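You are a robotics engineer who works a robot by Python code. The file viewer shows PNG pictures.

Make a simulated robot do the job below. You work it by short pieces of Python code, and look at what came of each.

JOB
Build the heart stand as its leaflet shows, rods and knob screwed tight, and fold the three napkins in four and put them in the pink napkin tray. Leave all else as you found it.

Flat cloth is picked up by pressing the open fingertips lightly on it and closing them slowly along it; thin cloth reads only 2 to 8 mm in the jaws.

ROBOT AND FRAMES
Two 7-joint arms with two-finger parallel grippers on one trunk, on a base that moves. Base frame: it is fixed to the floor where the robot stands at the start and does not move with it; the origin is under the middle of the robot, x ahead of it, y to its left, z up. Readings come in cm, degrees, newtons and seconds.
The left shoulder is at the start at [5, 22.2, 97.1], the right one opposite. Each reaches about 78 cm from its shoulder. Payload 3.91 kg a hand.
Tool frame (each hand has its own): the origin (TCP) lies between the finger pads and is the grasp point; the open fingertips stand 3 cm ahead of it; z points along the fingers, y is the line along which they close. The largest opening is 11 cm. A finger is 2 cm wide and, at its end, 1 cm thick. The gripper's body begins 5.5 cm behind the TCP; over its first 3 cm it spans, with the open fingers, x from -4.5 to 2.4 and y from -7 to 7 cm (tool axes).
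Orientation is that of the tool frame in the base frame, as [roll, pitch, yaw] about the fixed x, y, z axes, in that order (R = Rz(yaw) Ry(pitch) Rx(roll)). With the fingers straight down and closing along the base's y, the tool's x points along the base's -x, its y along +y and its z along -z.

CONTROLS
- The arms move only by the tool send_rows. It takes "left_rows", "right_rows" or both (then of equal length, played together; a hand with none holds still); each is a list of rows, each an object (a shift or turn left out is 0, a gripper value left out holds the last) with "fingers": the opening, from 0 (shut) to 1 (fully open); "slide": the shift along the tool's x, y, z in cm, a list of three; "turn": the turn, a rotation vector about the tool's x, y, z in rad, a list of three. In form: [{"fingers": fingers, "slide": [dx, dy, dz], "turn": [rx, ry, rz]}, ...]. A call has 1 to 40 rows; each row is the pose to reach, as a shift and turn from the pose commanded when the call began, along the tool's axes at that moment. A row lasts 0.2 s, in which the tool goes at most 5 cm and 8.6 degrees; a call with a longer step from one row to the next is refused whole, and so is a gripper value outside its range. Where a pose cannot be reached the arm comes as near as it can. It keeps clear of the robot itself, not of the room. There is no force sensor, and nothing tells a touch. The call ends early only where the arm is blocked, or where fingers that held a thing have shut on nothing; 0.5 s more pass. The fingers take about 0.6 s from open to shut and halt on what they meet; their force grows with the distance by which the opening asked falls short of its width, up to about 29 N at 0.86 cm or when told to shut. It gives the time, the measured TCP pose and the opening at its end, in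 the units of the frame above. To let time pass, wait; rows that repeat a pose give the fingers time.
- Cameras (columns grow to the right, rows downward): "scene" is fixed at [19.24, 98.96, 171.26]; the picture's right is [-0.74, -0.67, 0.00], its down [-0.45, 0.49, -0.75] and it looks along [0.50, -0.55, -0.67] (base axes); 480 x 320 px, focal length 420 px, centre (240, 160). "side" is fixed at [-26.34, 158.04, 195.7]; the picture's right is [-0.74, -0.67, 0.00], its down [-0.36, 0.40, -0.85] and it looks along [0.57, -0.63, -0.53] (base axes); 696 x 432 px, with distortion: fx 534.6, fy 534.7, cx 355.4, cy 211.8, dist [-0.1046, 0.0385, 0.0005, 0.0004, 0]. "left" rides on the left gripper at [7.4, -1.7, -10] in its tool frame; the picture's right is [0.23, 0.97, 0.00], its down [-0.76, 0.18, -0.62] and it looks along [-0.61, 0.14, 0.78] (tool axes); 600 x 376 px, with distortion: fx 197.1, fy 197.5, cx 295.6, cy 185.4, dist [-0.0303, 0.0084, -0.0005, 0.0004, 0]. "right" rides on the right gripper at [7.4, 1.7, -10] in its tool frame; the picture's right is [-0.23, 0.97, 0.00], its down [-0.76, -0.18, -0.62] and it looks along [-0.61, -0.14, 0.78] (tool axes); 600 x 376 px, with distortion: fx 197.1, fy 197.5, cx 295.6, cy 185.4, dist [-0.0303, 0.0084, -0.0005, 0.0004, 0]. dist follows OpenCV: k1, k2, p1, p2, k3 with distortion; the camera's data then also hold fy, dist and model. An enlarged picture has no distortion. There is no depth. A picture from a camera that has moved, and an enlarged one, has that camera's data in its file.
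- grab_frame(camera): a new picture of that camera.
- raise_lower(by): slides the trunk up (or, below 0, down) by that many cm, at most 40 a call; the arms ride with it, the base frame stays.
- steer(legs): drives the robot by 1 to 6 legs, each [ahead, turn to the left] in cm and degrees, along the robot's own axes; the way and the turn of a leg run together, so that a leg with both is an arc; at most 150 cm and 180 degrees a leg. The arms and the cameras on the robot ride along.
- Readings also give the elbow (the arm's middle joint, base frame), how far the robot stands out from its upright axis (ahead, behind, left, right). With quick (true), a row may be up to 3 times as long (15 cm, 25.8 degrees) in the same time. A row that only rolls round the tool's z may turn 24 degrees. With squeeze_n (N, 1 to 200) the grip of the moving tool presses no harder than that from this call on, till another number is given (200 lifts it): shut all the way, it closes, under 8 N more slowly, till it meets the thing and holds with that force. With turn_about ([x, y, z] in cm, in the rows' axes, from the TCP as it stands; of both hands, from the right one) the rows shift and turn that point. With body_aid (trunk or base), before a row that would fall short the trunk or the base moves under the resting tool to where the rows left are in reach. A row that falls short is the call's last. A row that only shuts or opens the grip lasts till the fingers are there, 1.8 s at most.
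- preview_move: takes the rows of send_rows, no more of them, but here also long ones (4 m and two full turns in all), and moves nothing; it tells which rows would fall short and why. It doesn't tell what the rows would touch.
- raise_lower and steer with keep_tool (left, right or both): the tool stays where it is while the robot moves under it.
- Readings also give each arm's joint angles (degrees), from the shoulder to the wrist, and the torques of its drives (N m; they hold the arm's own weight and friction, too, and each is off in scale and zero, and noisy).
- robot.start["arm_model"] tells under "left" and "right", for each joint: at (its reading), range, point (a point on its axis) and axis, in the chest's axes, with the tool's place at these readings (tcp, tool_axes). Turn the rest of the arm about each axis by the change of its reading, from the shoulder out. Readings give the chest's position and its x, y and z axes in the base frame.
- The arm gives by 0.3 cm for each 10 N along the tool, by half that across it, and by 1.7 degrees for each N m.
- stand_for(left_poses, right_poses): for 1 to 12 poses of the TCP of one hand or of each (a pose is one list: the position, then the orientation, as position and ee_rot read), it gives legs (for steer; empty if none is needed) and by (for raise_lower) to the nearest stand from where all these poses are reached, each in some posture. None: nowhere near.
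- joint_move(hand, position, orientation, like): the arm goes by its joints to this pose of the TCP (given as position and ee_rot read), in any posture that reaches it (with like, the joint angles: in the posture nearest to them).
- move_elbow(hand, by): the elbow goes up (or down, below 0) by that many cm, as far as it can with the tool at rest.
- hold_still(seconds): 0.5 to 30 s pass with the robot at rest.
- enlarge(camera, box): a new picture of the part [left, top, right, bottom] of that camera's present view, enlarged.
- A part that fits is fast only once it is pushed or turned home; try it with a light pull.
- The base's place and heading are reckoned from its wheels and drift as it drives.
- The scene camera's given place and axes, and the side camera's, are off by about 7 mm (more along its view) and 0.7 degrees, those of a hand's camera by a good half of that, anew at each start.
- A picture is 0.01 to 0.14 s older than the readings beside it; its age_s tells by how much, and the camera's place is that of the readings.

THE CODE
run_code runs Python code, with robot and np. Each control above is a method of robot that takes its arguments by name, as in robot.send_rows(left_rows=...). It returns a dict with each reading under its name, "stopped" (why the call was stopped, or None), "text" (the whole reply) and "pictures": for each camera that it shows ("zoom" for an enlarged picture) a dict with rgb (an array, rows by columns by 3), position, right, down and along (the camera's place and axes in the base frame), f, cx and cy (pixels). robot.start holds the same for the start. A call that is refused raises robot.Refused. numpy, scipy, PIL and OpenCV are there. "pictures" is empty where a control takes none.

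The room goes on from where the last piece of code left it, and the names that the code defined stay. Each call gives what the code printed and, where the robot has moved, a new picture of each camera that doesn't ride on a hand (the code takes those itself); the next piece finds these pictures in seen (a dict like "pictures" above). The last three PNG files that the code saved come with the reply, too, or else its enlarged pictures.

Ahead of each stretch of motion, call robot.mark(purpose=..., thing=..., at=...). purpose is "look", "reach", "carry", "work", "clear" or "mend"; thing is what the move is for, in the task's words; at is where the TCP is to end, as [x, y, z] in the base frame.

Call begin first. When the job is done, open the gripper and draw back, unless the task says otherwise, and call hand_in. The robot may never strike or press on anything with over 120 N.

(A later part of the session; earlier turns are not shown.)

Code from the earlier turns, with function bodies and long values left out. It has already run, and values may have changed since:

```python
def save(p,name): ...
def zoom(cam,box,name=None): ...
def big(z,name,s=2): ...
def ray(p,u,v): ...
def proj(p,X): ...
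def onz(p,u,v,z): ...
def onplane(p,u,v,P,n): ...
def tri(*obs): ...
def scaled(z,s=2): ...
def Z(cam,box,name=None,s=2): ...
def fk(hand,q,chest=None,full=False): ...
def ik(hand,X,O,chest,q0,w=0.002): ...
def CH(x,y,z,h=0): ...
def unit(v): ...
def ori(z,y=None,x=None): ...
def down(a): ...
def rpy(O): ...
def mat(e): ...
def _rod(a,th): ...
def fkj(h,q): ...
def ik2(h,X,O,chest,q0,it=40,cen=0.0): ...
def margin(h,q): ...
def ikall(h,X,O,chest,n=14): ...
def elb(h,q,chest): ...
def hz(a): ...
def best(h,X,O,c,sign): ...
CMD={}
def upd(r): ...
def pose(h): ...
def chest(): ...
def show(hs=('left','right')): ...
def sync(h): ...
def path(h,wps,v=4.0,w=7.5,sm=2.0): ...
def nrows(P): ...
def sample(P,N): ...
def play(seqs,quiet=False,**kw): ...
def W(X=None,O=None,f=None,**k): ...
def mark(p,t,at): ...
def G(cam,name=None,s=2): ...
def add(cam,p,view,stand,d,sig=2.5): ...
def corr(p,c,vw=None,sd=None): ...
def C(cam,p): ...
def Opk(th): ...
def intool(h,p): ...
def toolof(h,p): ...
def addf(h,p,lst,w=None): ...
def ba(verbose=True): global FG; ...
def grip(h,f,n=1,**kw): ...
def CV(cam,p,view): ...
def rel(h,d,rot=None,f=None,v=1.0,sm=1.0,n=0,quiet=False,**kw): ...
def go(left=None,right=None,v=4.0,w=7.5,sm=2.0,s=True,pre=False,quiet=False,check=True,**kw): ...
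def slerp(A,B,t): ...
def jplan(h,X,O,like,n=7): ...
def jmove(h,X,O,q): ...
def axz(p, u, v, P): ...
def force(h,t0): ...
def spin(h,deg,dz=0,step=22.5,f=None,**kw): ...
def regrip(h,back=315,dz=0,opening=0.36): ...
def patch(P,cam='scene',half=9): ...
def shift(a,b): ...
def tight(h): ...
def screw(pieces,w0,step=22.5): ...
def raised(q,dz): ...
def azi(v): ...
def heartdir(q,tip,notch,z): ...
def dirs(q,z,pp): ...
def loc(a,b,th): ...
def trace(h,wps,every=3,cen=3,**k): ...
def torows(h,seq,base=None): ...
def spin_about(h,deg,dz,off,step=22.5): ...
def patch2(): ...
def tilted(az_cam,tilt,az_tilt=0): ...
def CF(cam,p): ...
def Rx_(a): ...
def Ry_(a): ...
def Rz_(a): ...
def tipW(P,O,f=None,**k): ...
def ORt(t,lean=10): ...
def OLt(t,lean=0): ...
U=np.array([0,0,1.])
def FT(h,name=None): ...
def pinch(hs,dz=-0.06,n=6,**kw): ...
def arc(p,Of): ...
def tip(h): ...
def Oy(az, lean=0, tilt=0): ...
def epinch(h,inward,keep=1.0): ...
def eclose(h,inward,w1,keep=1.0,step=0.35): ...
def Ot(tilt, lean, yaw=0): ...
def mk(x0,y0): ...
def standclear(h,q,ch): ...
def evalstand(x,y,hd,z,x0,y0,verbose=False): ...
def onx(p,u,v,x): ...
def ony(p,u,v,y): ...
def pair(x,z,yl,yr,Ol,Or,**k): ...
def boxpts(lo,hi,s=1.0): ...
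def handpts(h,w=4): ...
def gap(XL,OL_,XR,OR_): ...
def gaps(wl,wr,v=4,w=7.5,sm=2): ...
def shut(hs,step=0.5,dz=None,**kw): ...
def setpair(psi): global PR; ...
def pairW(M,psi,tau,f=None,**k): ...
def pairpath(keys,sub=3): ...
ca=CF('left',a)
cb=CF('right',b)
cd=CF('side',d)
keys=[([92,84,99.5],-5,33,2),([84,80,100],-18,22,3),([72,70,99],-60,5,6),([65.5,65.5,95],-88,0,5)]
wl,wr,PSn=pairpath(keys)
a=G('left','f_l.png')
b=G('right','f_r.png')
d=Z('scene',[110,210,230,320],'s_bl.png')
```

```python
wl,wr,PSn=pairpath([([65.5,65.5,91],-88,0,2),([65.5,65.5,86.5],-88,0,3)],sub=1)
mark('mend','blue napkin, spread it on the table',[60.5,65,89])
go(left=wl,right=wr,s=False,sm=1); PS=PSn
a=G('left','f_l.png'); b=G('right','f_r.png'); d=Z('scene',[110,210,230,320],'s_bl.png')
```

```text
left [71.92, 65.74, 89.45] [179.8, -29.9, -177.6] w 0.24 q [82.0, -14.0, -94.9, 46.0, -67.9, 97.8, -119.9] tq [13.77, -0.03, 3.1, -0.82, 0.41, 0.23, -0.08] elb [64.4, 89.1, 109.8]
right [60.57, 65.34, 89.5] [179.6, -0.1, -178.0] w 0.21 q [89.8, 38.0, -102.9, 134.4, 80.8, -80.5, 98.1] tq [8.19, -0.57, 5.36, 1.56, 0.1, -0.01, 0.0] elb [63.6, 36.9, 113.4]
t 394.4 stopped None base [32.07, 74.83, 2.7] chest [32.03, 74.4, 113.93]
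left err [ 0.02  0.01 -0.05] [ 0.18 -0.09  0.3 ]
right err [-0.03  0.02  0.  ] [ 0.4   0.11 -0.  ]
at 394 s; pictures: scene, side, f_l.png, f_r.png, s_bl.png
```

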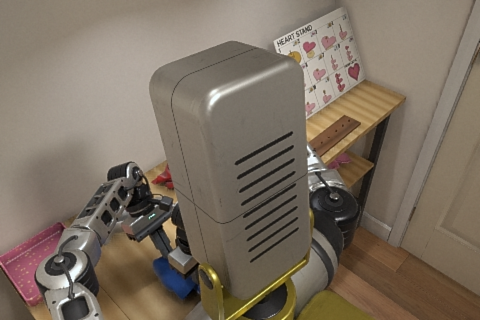

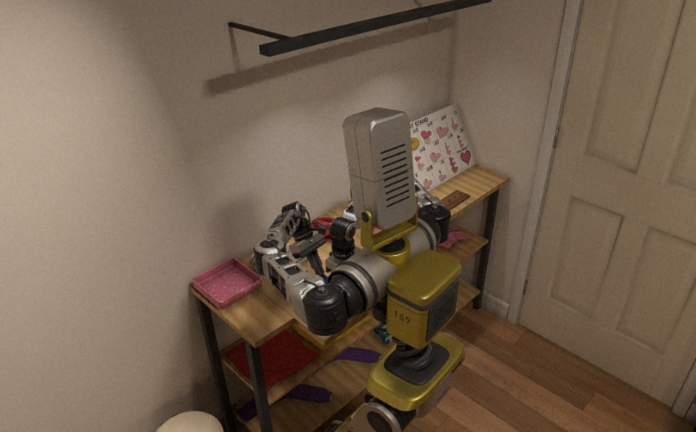

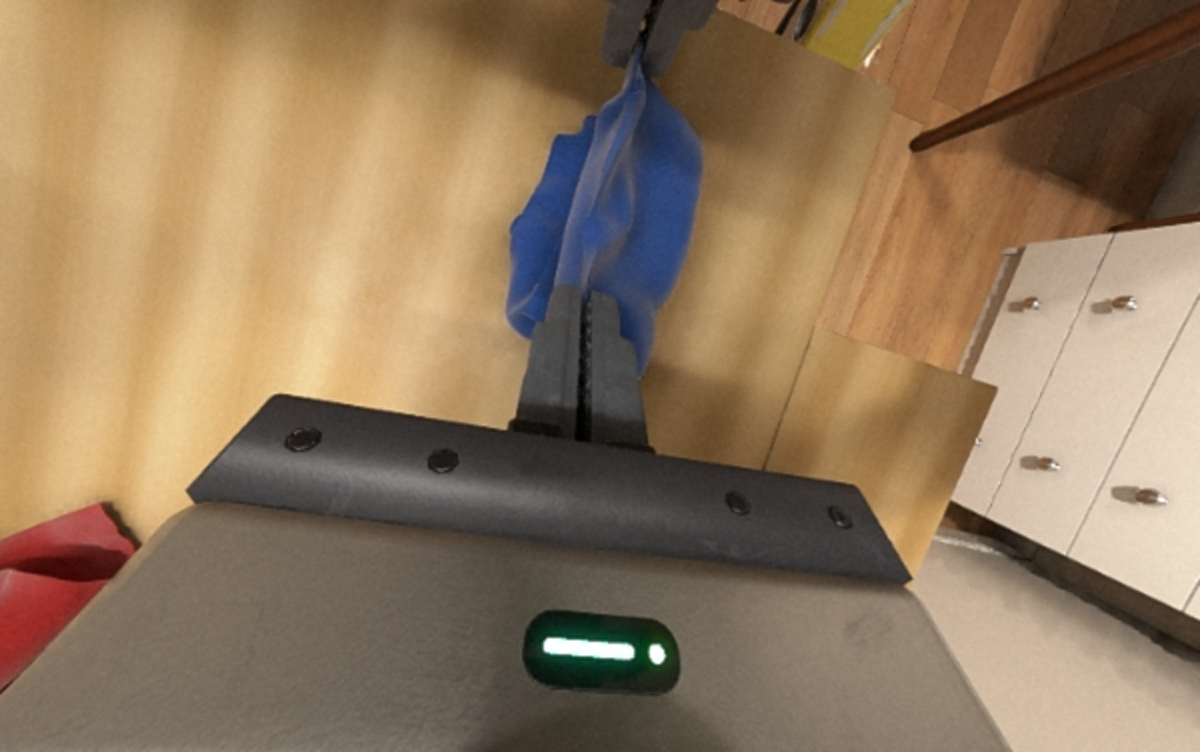

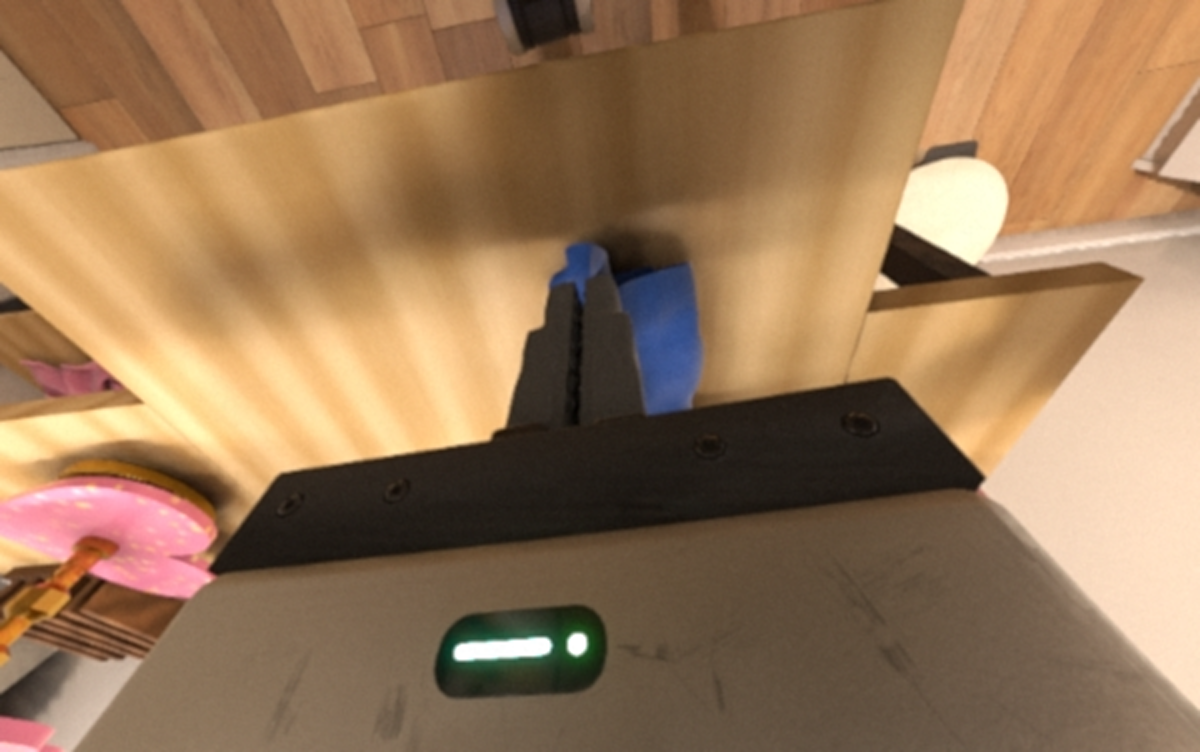

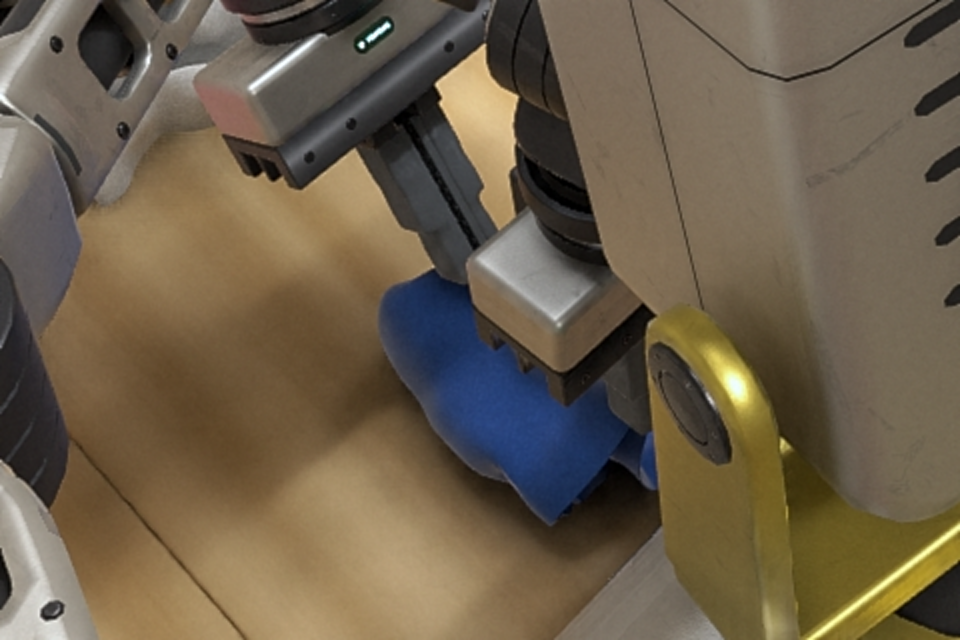

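```python
keys=[([66,65.5,96],-86,0,3),([72,65,97],-45,5,6),([79,64,95.5],-3,15,6),([77,64,92.5],0,20,2),([66.5,64,82.3],0,35,6)]
wl,wr,PSn=pairpath(keys)
trace('right',wr,every=4); trace('left',wl,every=4)
mark('mend','blue napkin, lay it on the table',[66,64,85])
go(left=wl,right=wr,s=False); PS=PSn
a=G('left','f_l.png'); b=G('right','f_r.png'); d=Z('scene',[110,190,230,310],'s_bl.png')
```

```text
1 [60.63 65.32 90.38] [  91.   38. -102.  135.   83.  -81.   98.] 0.0 [ 64.  37. 114.]
5 [62.21 64.54 99.17] [103.  40. -94. 132. 101. -88.  84.] 0.0 [ 62.  36. 119.]
9 [67.04 62.24 99.83] [105.  43. -96. 125.  99. -90.  46.] 0.0 [ 62.  35. 120.]
13 [73.05 60.25 99.2 ] [105.  44. -99. 118.  90. -88.  10.] 0.0 [ 61.  34. 120.]
17 [76.97 59.12 96.86] [ 102.   48. -102.  117.   79.  -79.  -15.] 0.0 [ 60.  33. 118.]
21 [70.37 59.1  90.06] [  92.   52. -110.  137.   49.  -77.    5.] 0.0 [ 59.  31. 114.]
25 [64.78 59.1  84.76] [  77.   50. -118.  144.   19.  -86.   19.] 0.1 [ 59.  32. 108.]
1 [71.96 65.76 90.34] [  83.  -14.  -95.   47.  -67.   98. -119.] 0.0 [ 65.  89. 110.]
5 [73.23 66.66 99.16] [  93.   -9.  -92.   52.  -57.  100. -110.] 0.0 [ 65.  92. 116.]
9 [75.86 69.18 99.82] [ 95.   6. -93.  67. -55.  83. -87.] 0.0 [ 66.  99. 116.]
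13 [77.61 70.51 99.2 ] [ 97.  17. -97.  85. -63.  60. -59.] 0.0 [ 64. 105. 117.]
17 [77.26 70.42 96.86] [ 104.   19. -109.  101.  -89.   40.  -16.] 0.0 [ 63. 106. 120.]
21 [70.36 70.4  90.06] [  94.   20. -114.  119. -137.   46.   22.] 0.0 [ 64. 107. 115.]
25 [64.78 70.4  84.75] [  77.   19. -115.  126. -164.   62.   29.] 0.17 [ 63. 106. 107.]
left [64.74, 70.4, 84.83] [-141.4, -24.0, -108.4] w 0.21 q [75.2, 20.2, -112.9, 126.0, -163.6, 62.3, 26.0] tq [11.05, -0.05, 4.31, 0.84, -0.6, -0.29, -0.11] elb [62.9, 106.7, 105.9]
right [64.9, 59.1, 84.66] [-145.4, -0.3, -90.2] w 0.21 q [73.8, 50.6, -114.5, 143.7, 19.7, -87.2, 16.9] tq [6.8, -0.17, 4.3, 3.04, -0.44, -0.12, -0.13] elb [58.5, 31.6, 107.5]
t 400.0 stopped None base [32.07, 74.83, 2.7] chest [32.04, 74.4, 113.97]
left err [-0.04 -0.    0.08] [ 0.27  0.25 -0.22]
right err [ 0.12  0.   -0.1 ] [-0.3  0.4 -0.2]
at 400 s; pictures: scene, side, f_l.png, f_r.png, s_bl.png
```

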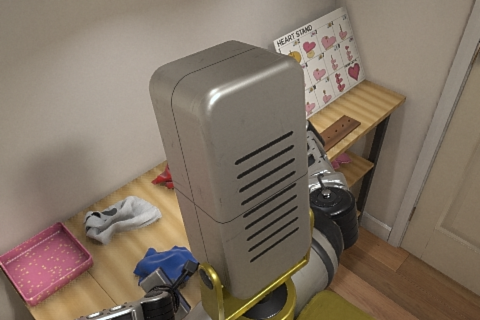

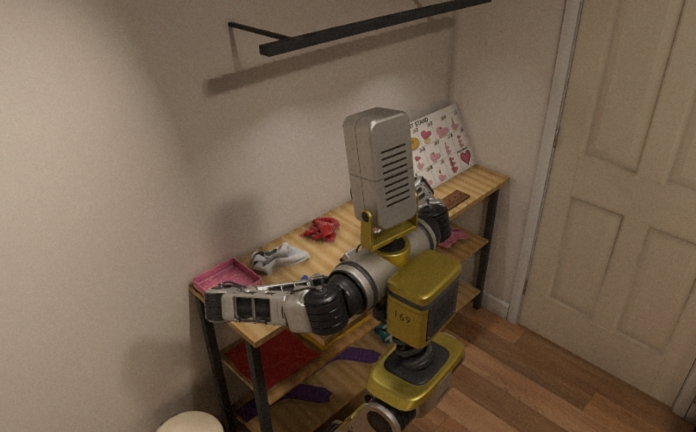

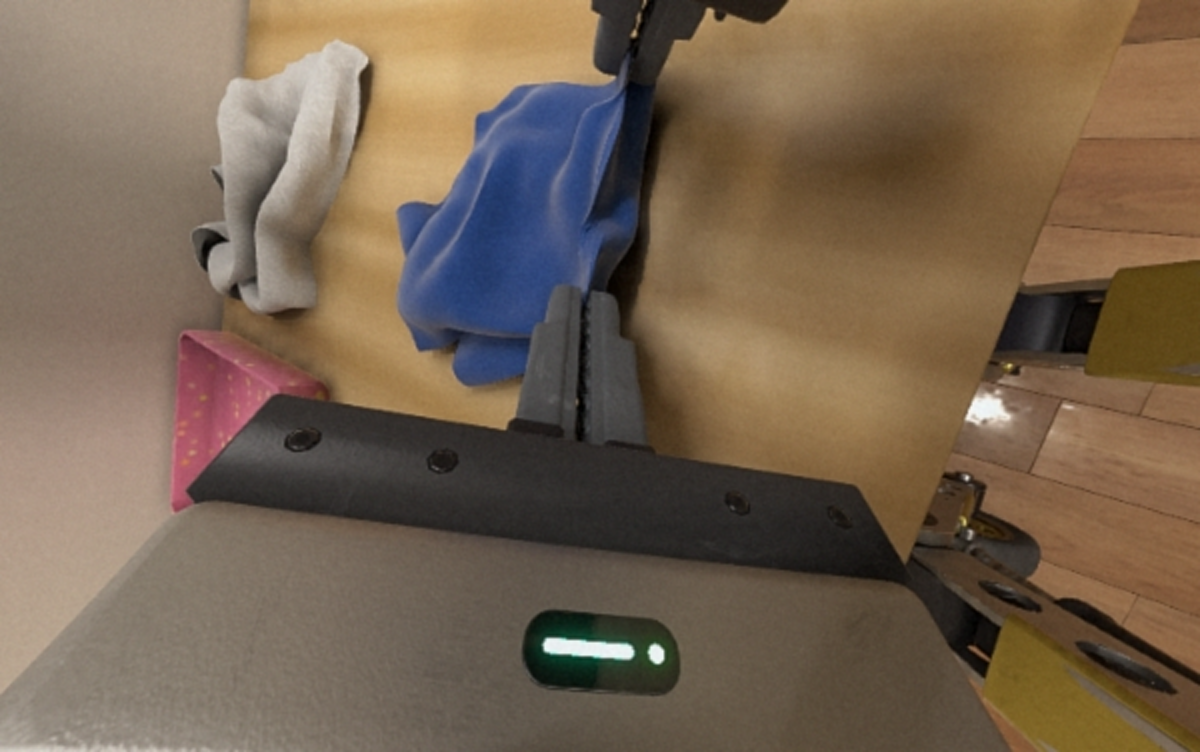

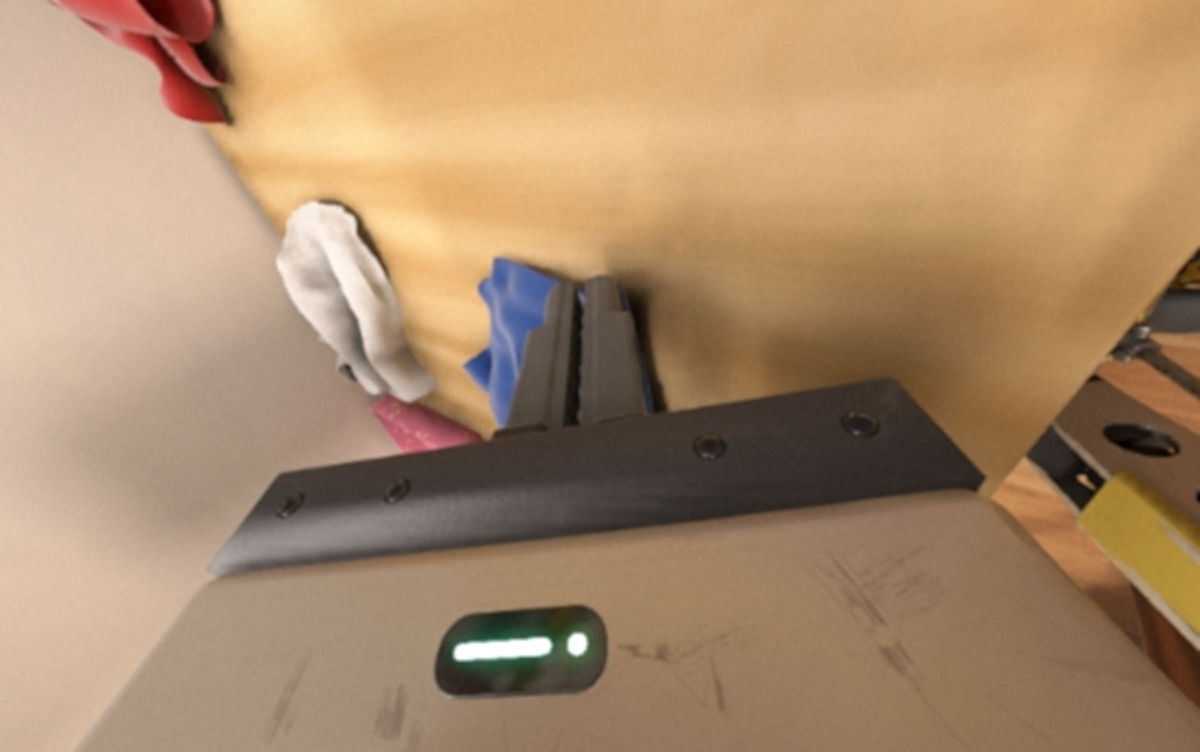

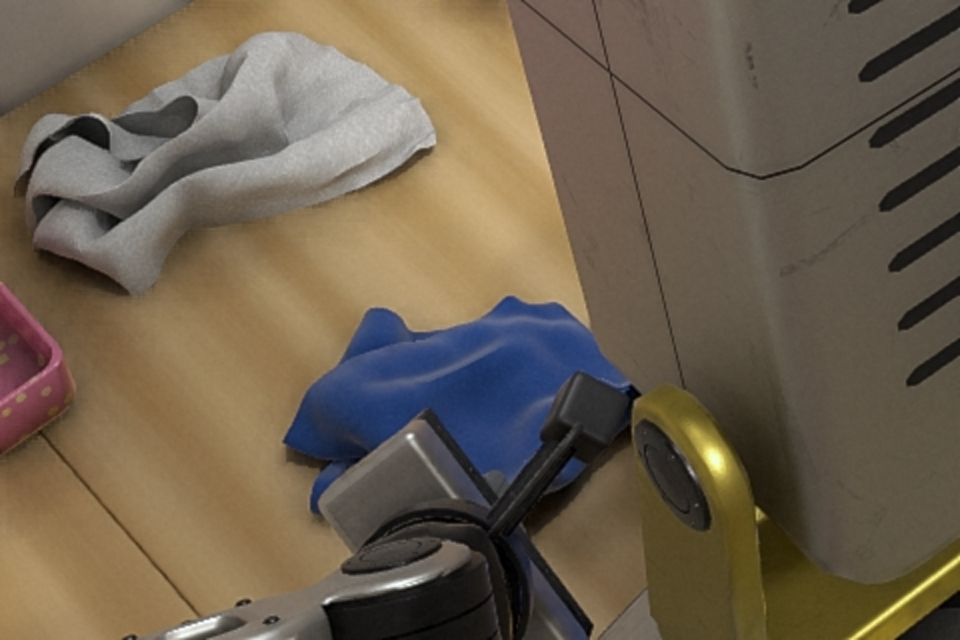

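```python
mark('mend','blue napkin, let go and find two corners',[70,66,92])
XL,OL_=CMD['left']; XR,OR_=CMD['right']
wl=[W(XL-1.0*OL_[:,2]+[0,0,0.5],OL_,0.22,n=2),tipW([67,71,87],Ot(18,18,-10),v=2.5),tipW([70,70,90],Ot(0,8,-50))]
wr=[W(XR+[0,0,1.2],OR_,0.22,n=2),tipW([68,56,87],Ot(18,0),v=2.5),tipW([72,52,90],Ot(0,-5,0))]
gaps(wl,wr)
go(left=wl,right=wr,s=False,sm=1.5)
a=G('left','f_l.png'); b=G('right','f_r.png'); d=Z('scene',[110,190,230,310],'s_bl.png')
```

```text
gaps [np.float64(2.6), np.float64(2.8), np.float64(3.0), np.float64(3.4), np.float64(3.6), np.float64(4.0), np.float64(3.9), np.float64(4.0), np.float64(4.5), np.float64(5.2), np.float64(6.3), np.float64(7.1), np.float64(7.5)]
Traceback (most recent call last):
  File "code164", line 6, in <module>
    go(left=wl,right=wr,s=False,sm=1.5)
    ~~^^^^^^^^^^^^^^^^^^^^^^^^^^^^^^^^^
  File "code32", line 15, in go
    if not ok: raise RuntimeError('preview: '+r['text'])
               ^^^^^^^^^^^^^^^^^^^^^^^^^^^^^^^^^^^^^^^^^
RuntimeError: preview: right hand would fall short: row 2, 3, 4, 5, 6 (row 2: joint 4 at its end (1 is at the shoulder); short by 0.5 cm and 0.0 degrees; another posture of the arm reaches the last pose; with body_aid the robot looks for a place from which the rows are in reach)
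at 400 s; pictures: scene, side
```

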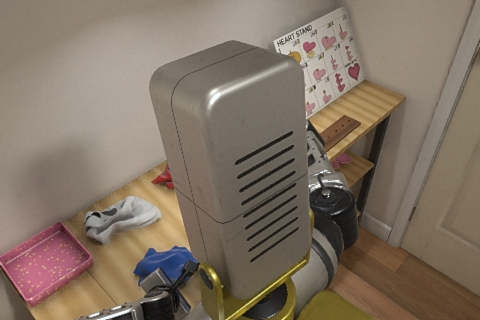

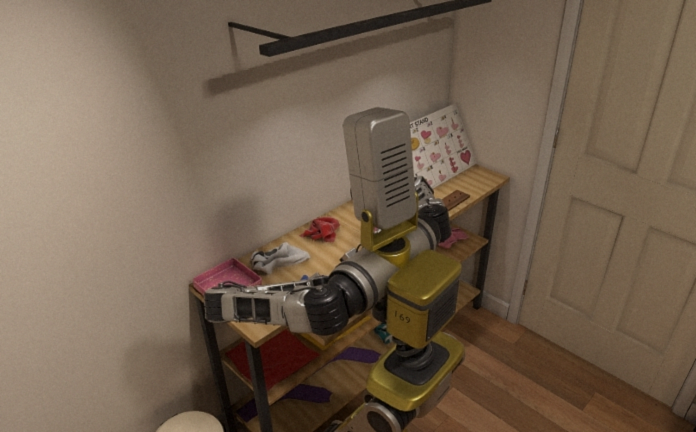

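```python
wl=[tipW([66.2,69,83.2],Ot(30,28),0.22,n=2),tipW([67,71,87],Ot(14,18,-10),v=2.5),tipW([70,70,90],Ot(0,8,-50))]
wr=[tipW([66.4,59,83],Ot(28,0),0.22,n=2),tipW([68,56,87],Ot(10,0),v=2.5),tipW([72,52,90],Ot(0,-5,0))]
gaps(wl,wr)
go(left=wl,right=wr,s=False,sm=1.5)
a=G('left','f_l.png'); b=G('right','f_r.png'); d=Z('scene',[110,190,230,310],'s_bl.png')
```

```text
gaps [np.float64(2.5), np.float64(2.4), np.float64(2.4), np.float64(2.7), np.float64(2.9), np.float64(3.2), np.float64(3.3), np.float64(3.2), np.float64(3.7), np.float64(4.6), np.float64(6.0), np.float64(7.0), np.float64(7.5)]
left [70.38, 70.26, 93.02] [-179.8, -8.3, -140.2] w 2.52 q [96.4, 6.3, -101.3, 90.2, -76.2, 75.3, -61.9] tq [12.59, 1.39, 4.66, -1.78, 0.03, -0.16, -0.07] elb [65.5, 99.6, 116.9]
right [71.81, 51.7, 93.21] [-179.7, 5.3, -90.0] w 2.37 q [94.3, 64.4, -98.6, 117.8, 92.1, -80.4, -34.2] tq [8.51, -0.98, 5.95, 0.92, 0.06, 0.01, -0.04] elb [54.1, 27.2, 114.7]
t 402.7 stopped None base [32.07, 74.83, 2.7] chest [32.05, 74.38, 113.92]
left err [ 0.06 -0.01  0.05] [-0.34  0.1  -0.17]
right err [-0.19 -0.04  0.22] [ 0.3  -0.3  -0.03]
at 403 s; pictures: scene, side, f_l.png, f_r.png, s_bl.png
```

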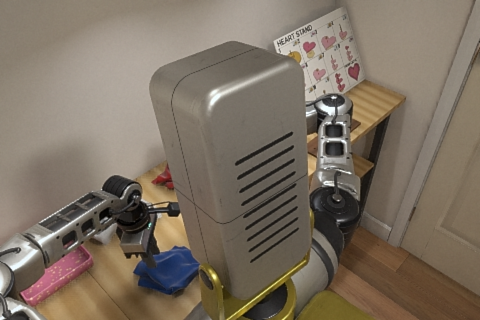

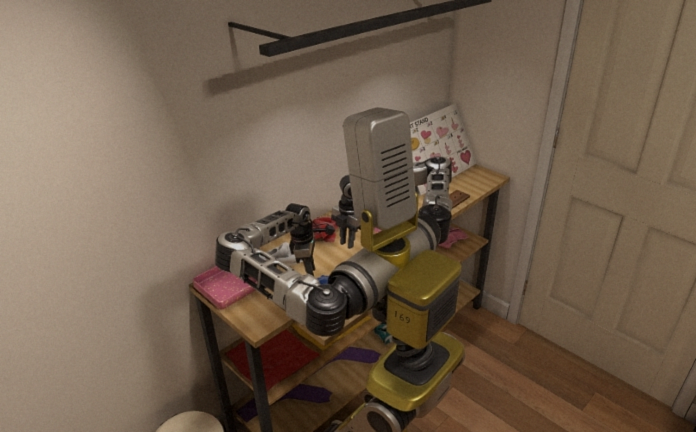

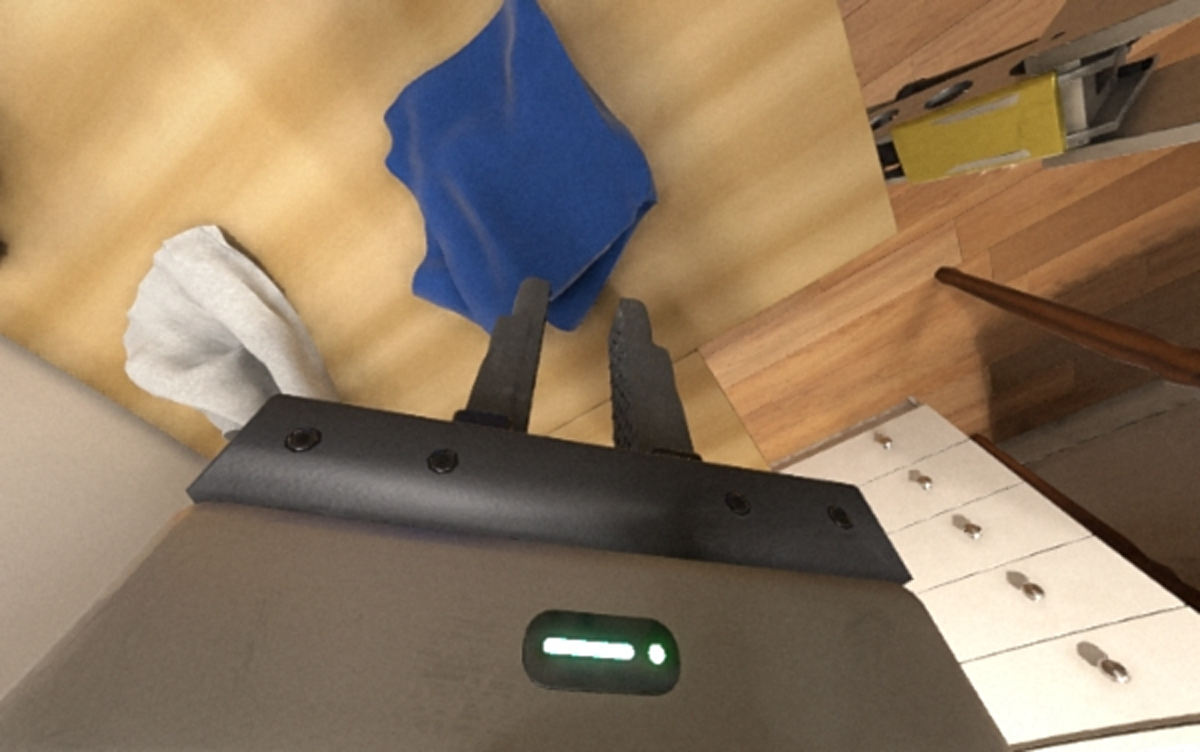

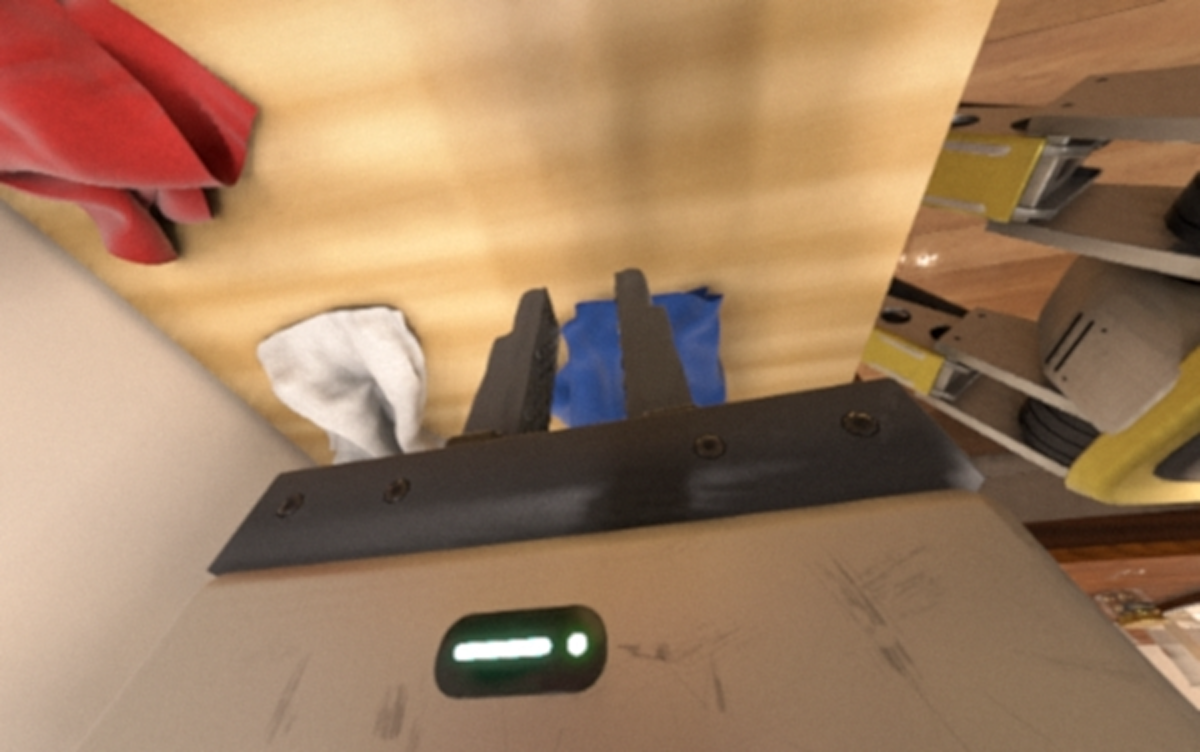

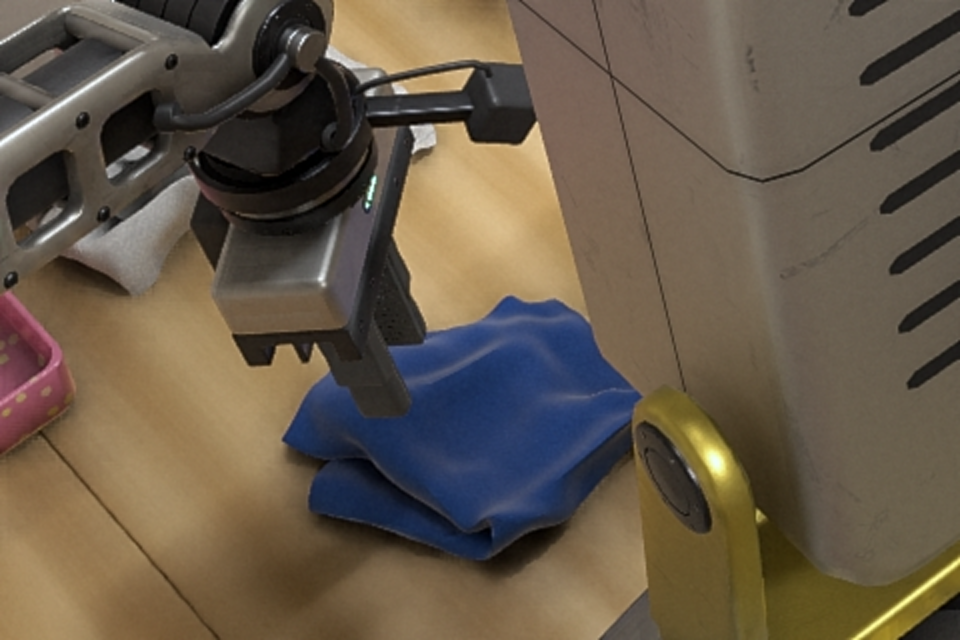

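```python
a=Z('left',[180,0,300,120],'f_l.png'); b=Z('right',[265,125,375,220],'f_r.png'); d=Z('scene',[145,215,205,265],'s_bl.png')
```

```text
at 403 s; pictures: f_l.png, f_r.png, s_bl.png
```

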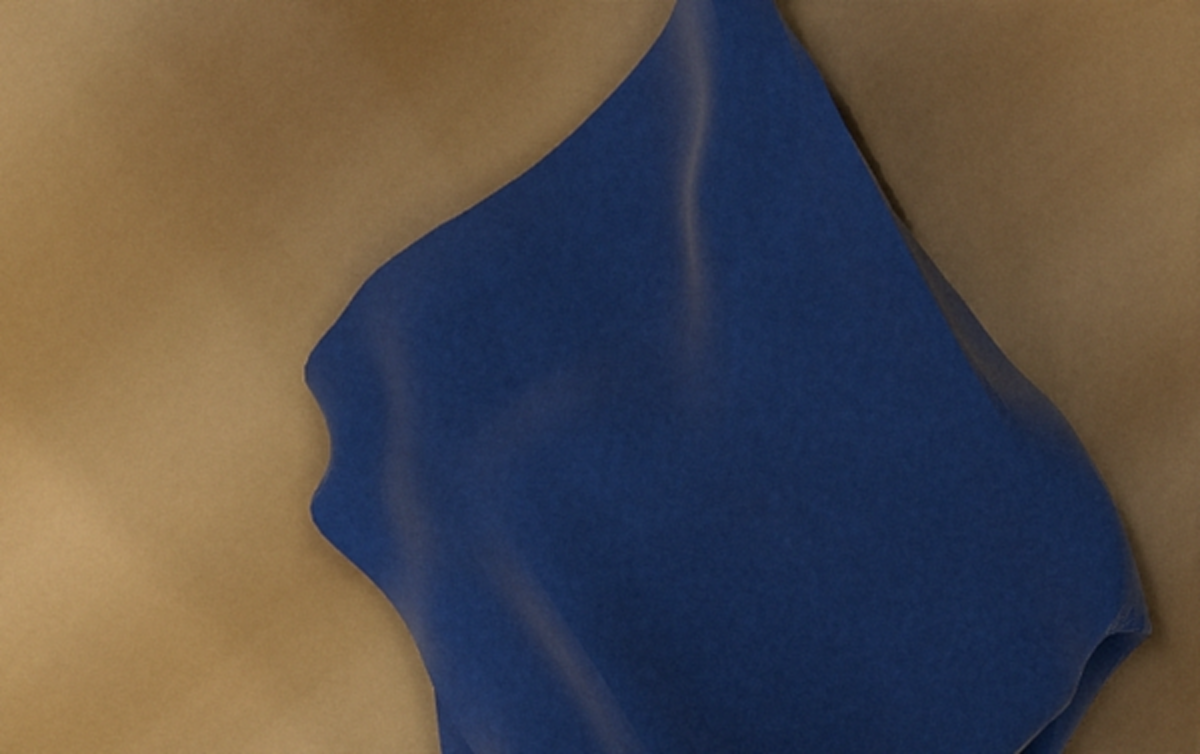

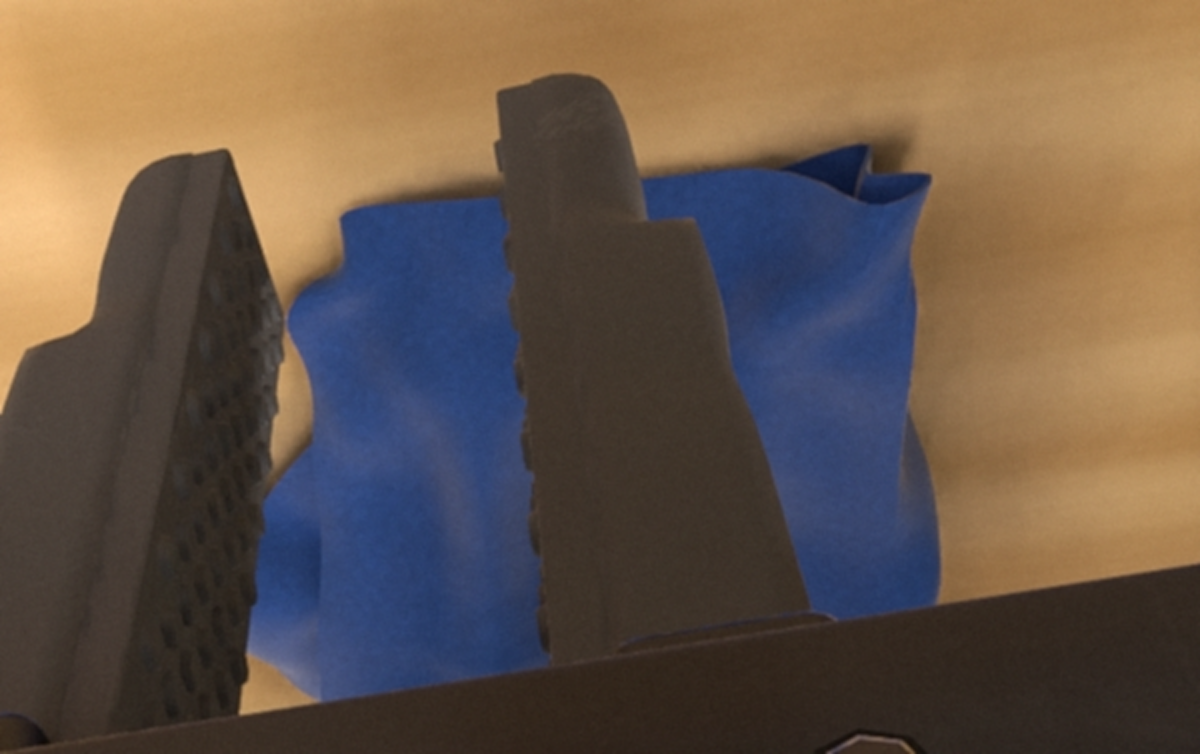

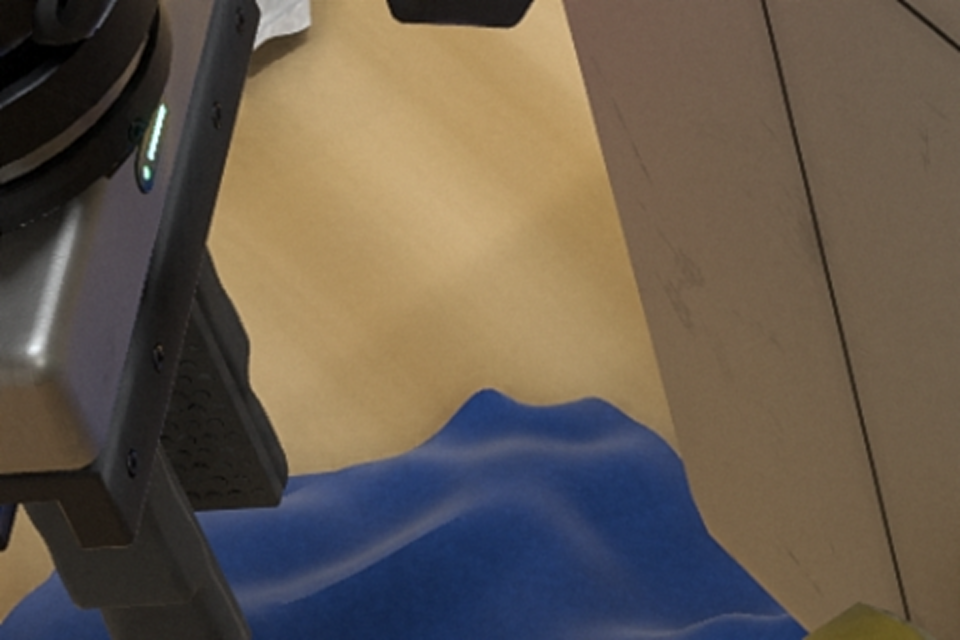

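```python
ca=CF('left',a); cb=CF('right',b); cd=CF('scene',d)
print(tri((ca,305,368),(cb,342,216)),tri((ca,311,512),(cb,289,318)))
for n,(u,v) in {'e1':(400,205),'e2':(490,198),'e3':(750,170),'M':(930,176)}.items(): print(n,onz(cb,u,v,80.9).round(2))
```

```text
(array([74.05, 58.52, 80.16]), array([0.06, 0.06])) (array([75.44, 60.05, 80.72]), array([0.02, 0.02]))
e1 [72.98 58.06 80.9 ]
e2 [71.49 58.26 80.9 ]
e3 [67.22 58.7  80.9 ]
M [64.33 59.5  80.9 ]
at 403 s; pictures: none, as the robot has not moved
```

```python
pl=np.array([73.6,59.3,80.15]); OLp=down(180)
wl=[tipW([72,66,88],down(200),0.26),tipW(pl+[0,0.5,3.5],OLp),tipW(pl+0.9*U,OLp,v=1.5),tipW(pl-0.1*U,OLp,v=0.5)]
wr=[tipW([76,46,91],down(300)),tipW([78,45,91],down(355),0.26)]
gaps(wl,wr); trace('right',wr); trace('left',wl)
mark('mend','blue napkin, take its top corner',pl+3*U)
go(left=wl,right=wr,sm=1.5)
a0=FT('left','f_r.png'); shut(['left'])
a=FT('left','f_l.png')
```

```text
gaps [np.float64(7.8), np.float64(8.5), np.float64(8.2), np.float64(8.1), np.float64(7.7), np.float64(6.5), np.float64(4.8), np.float64(3.7), np.float64(3.3), np.float64(3.1), np.float64(2.8), np.float64(2.8), np.float64(2.9), np.float64(2.9)]
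1 [72.08 51.34 93.26] [ 94.  64. -99. 117.  92. -81. -37.] 0.0 [ 54.  27. 115.]
4 [74.73 47.73 93.76] [ 95.  64. -99. 110.  92. -84. -63.] 0.0 [ 54.  27. 115.]
7 [76.45 45.78 94.  ] [ 96.  64. -99. 105.  91. -86. -89.] 0.0 [ 54.  27. 115.]
10 [77.23 45.39 94.  ] [  96.   63.  -99.  103.   92.  -86. -112.] 0.0 [ 55.  28. 115.]
13 [77.93 45.04 94.  ] [  95.   62.  -99.  101.   92.  -86. -132.] 0.0 [ 55.  28. 115.]
14 [78. 45. 94.] [  95.   62.  -99.  100.   92.  -86. -134.] 0.0 [ 55.  28. 115.]
1 [70.52 69.89 92.84] [  96.    5. -101.   89.  -77.   76.  -63.] 0.0 [ 66.  99. 117.]
4 [71.95 65.95 90.85] [  95.   -5. -103.   79.  -82.   77.  -79.] 0.0 [ 66.  94. 116.]
7 [73.45 60.3  86.6 ] [  87.  -19. -104.   59.  -86.   77. -104.] 0.0 [ 64.  87. 112.]
10 [73.6 59.3 83.5] [  81.  -22. -104.   52.  -90.   77. -108.] 0.0 [ 63.  85. 109.]
12 [73.6  59.3  83.05] [  80.  -22. -103.   52.  -92.   77. -108.] 0.0 [ 63.  85. 109.]
left [73.7, 59.39, 83.32] [179.7, 0.1, -179.7] w 2.82 q [83.2, -22.7, -107.9, 51.4, -85.5, 74.4, -108.1] tq [11.02, -0.74, 2.32, -2.2, 0.05, -0.32, -0.12] elb [63.0, 85.0, 110.0]
right [77.95, 45.06, 94.08] [179.8, 0.0, -4.6] w 2.67 q [95.0, 62.3, -97.8, 100.5, 91.6, -86.4, -134.6] tq [9.35, -0.74, 6.89, 0.59, -0.04, -0.06, 0.02] elb [55.0, 27.8, 114.9]
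t 405.6 stopped None base [32.07, 74.83, 2.7] chest [32.0, 74.41, 113.78]
left err [0.1  0.09 0.27] [ 0.3 -0.1  0.3]
right err [-0.05  0.06  0.08] [-0.2   0.02  0.4 ]
{'left': 0.18} 408.0 None
at 408 s; pictures: scene, side, f_r.png, f_l.png
```

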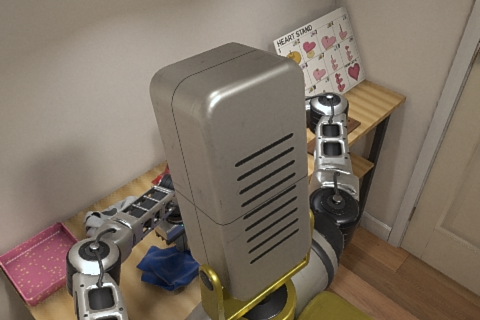

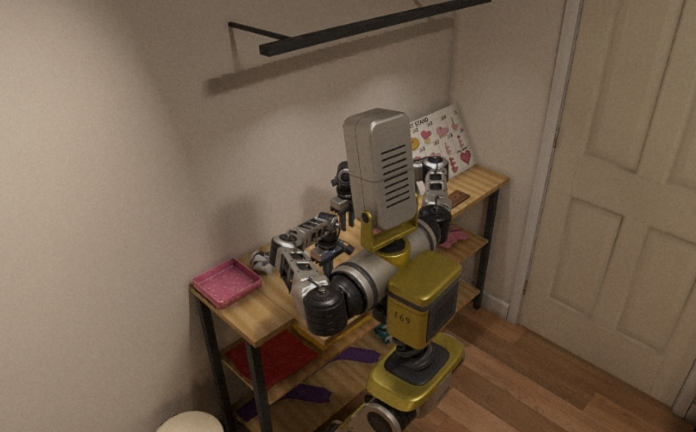

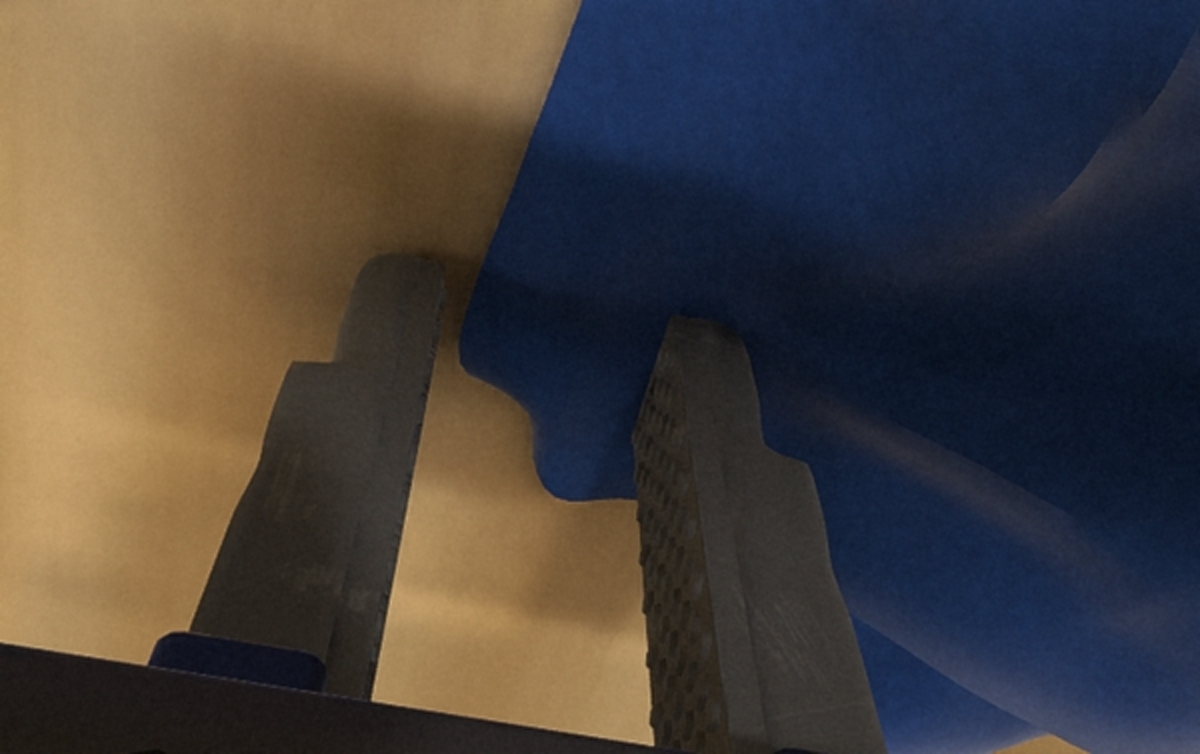

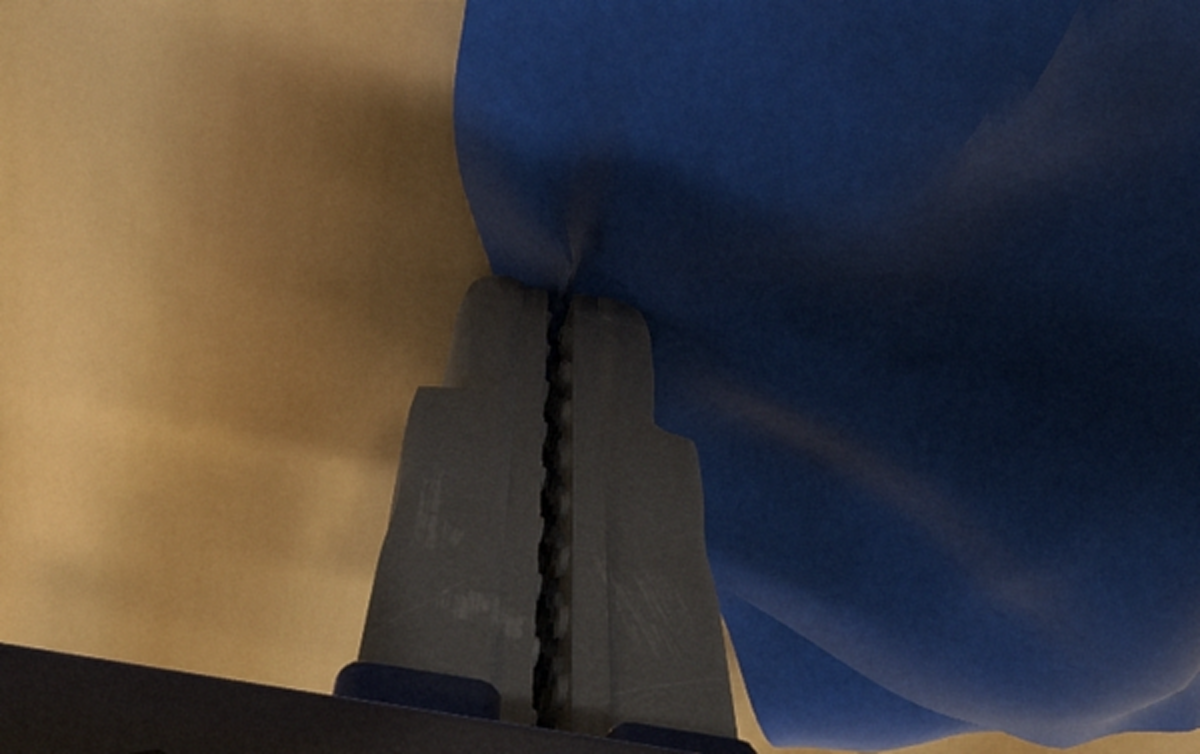

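```python
mark('mend','blue napkin, open it out',[67,72,96])
go(left=[tipW([73,60,84],down(185),v=2),tipW([69.5,66,90],down(220),v=3),tipW([67,72,93],down(255),v=3)],s=False,sm=1.5)
a=G('left','f_l.png'); b=G('right','f_r.png'); d=Z('scene',[110,190,230,310],'s_bl.png')
```

```text
left [66.91, 72.04, 95.91] [-179.7, 0.3, -104.9] w 0.18 q [106.6, 6.8, -104.1, 102.8, -76.5, 75.2, -15.5] tq [12.45, 1.43, 4.28, -3.28, 0.06, -0.08, -0.08] elb [64.5, 99.9, 121.9]
t 411.1 stopped None base [32.07, 74.83, 2.7] chest [32.03, 74.39, 113.85]
left err [-0.09  0.04 -0.09] [ 0.21 -0.37  0.1 ]
at 411 s; pictures: scene, side, f_l.png, f_r.png, s_bl.png
```

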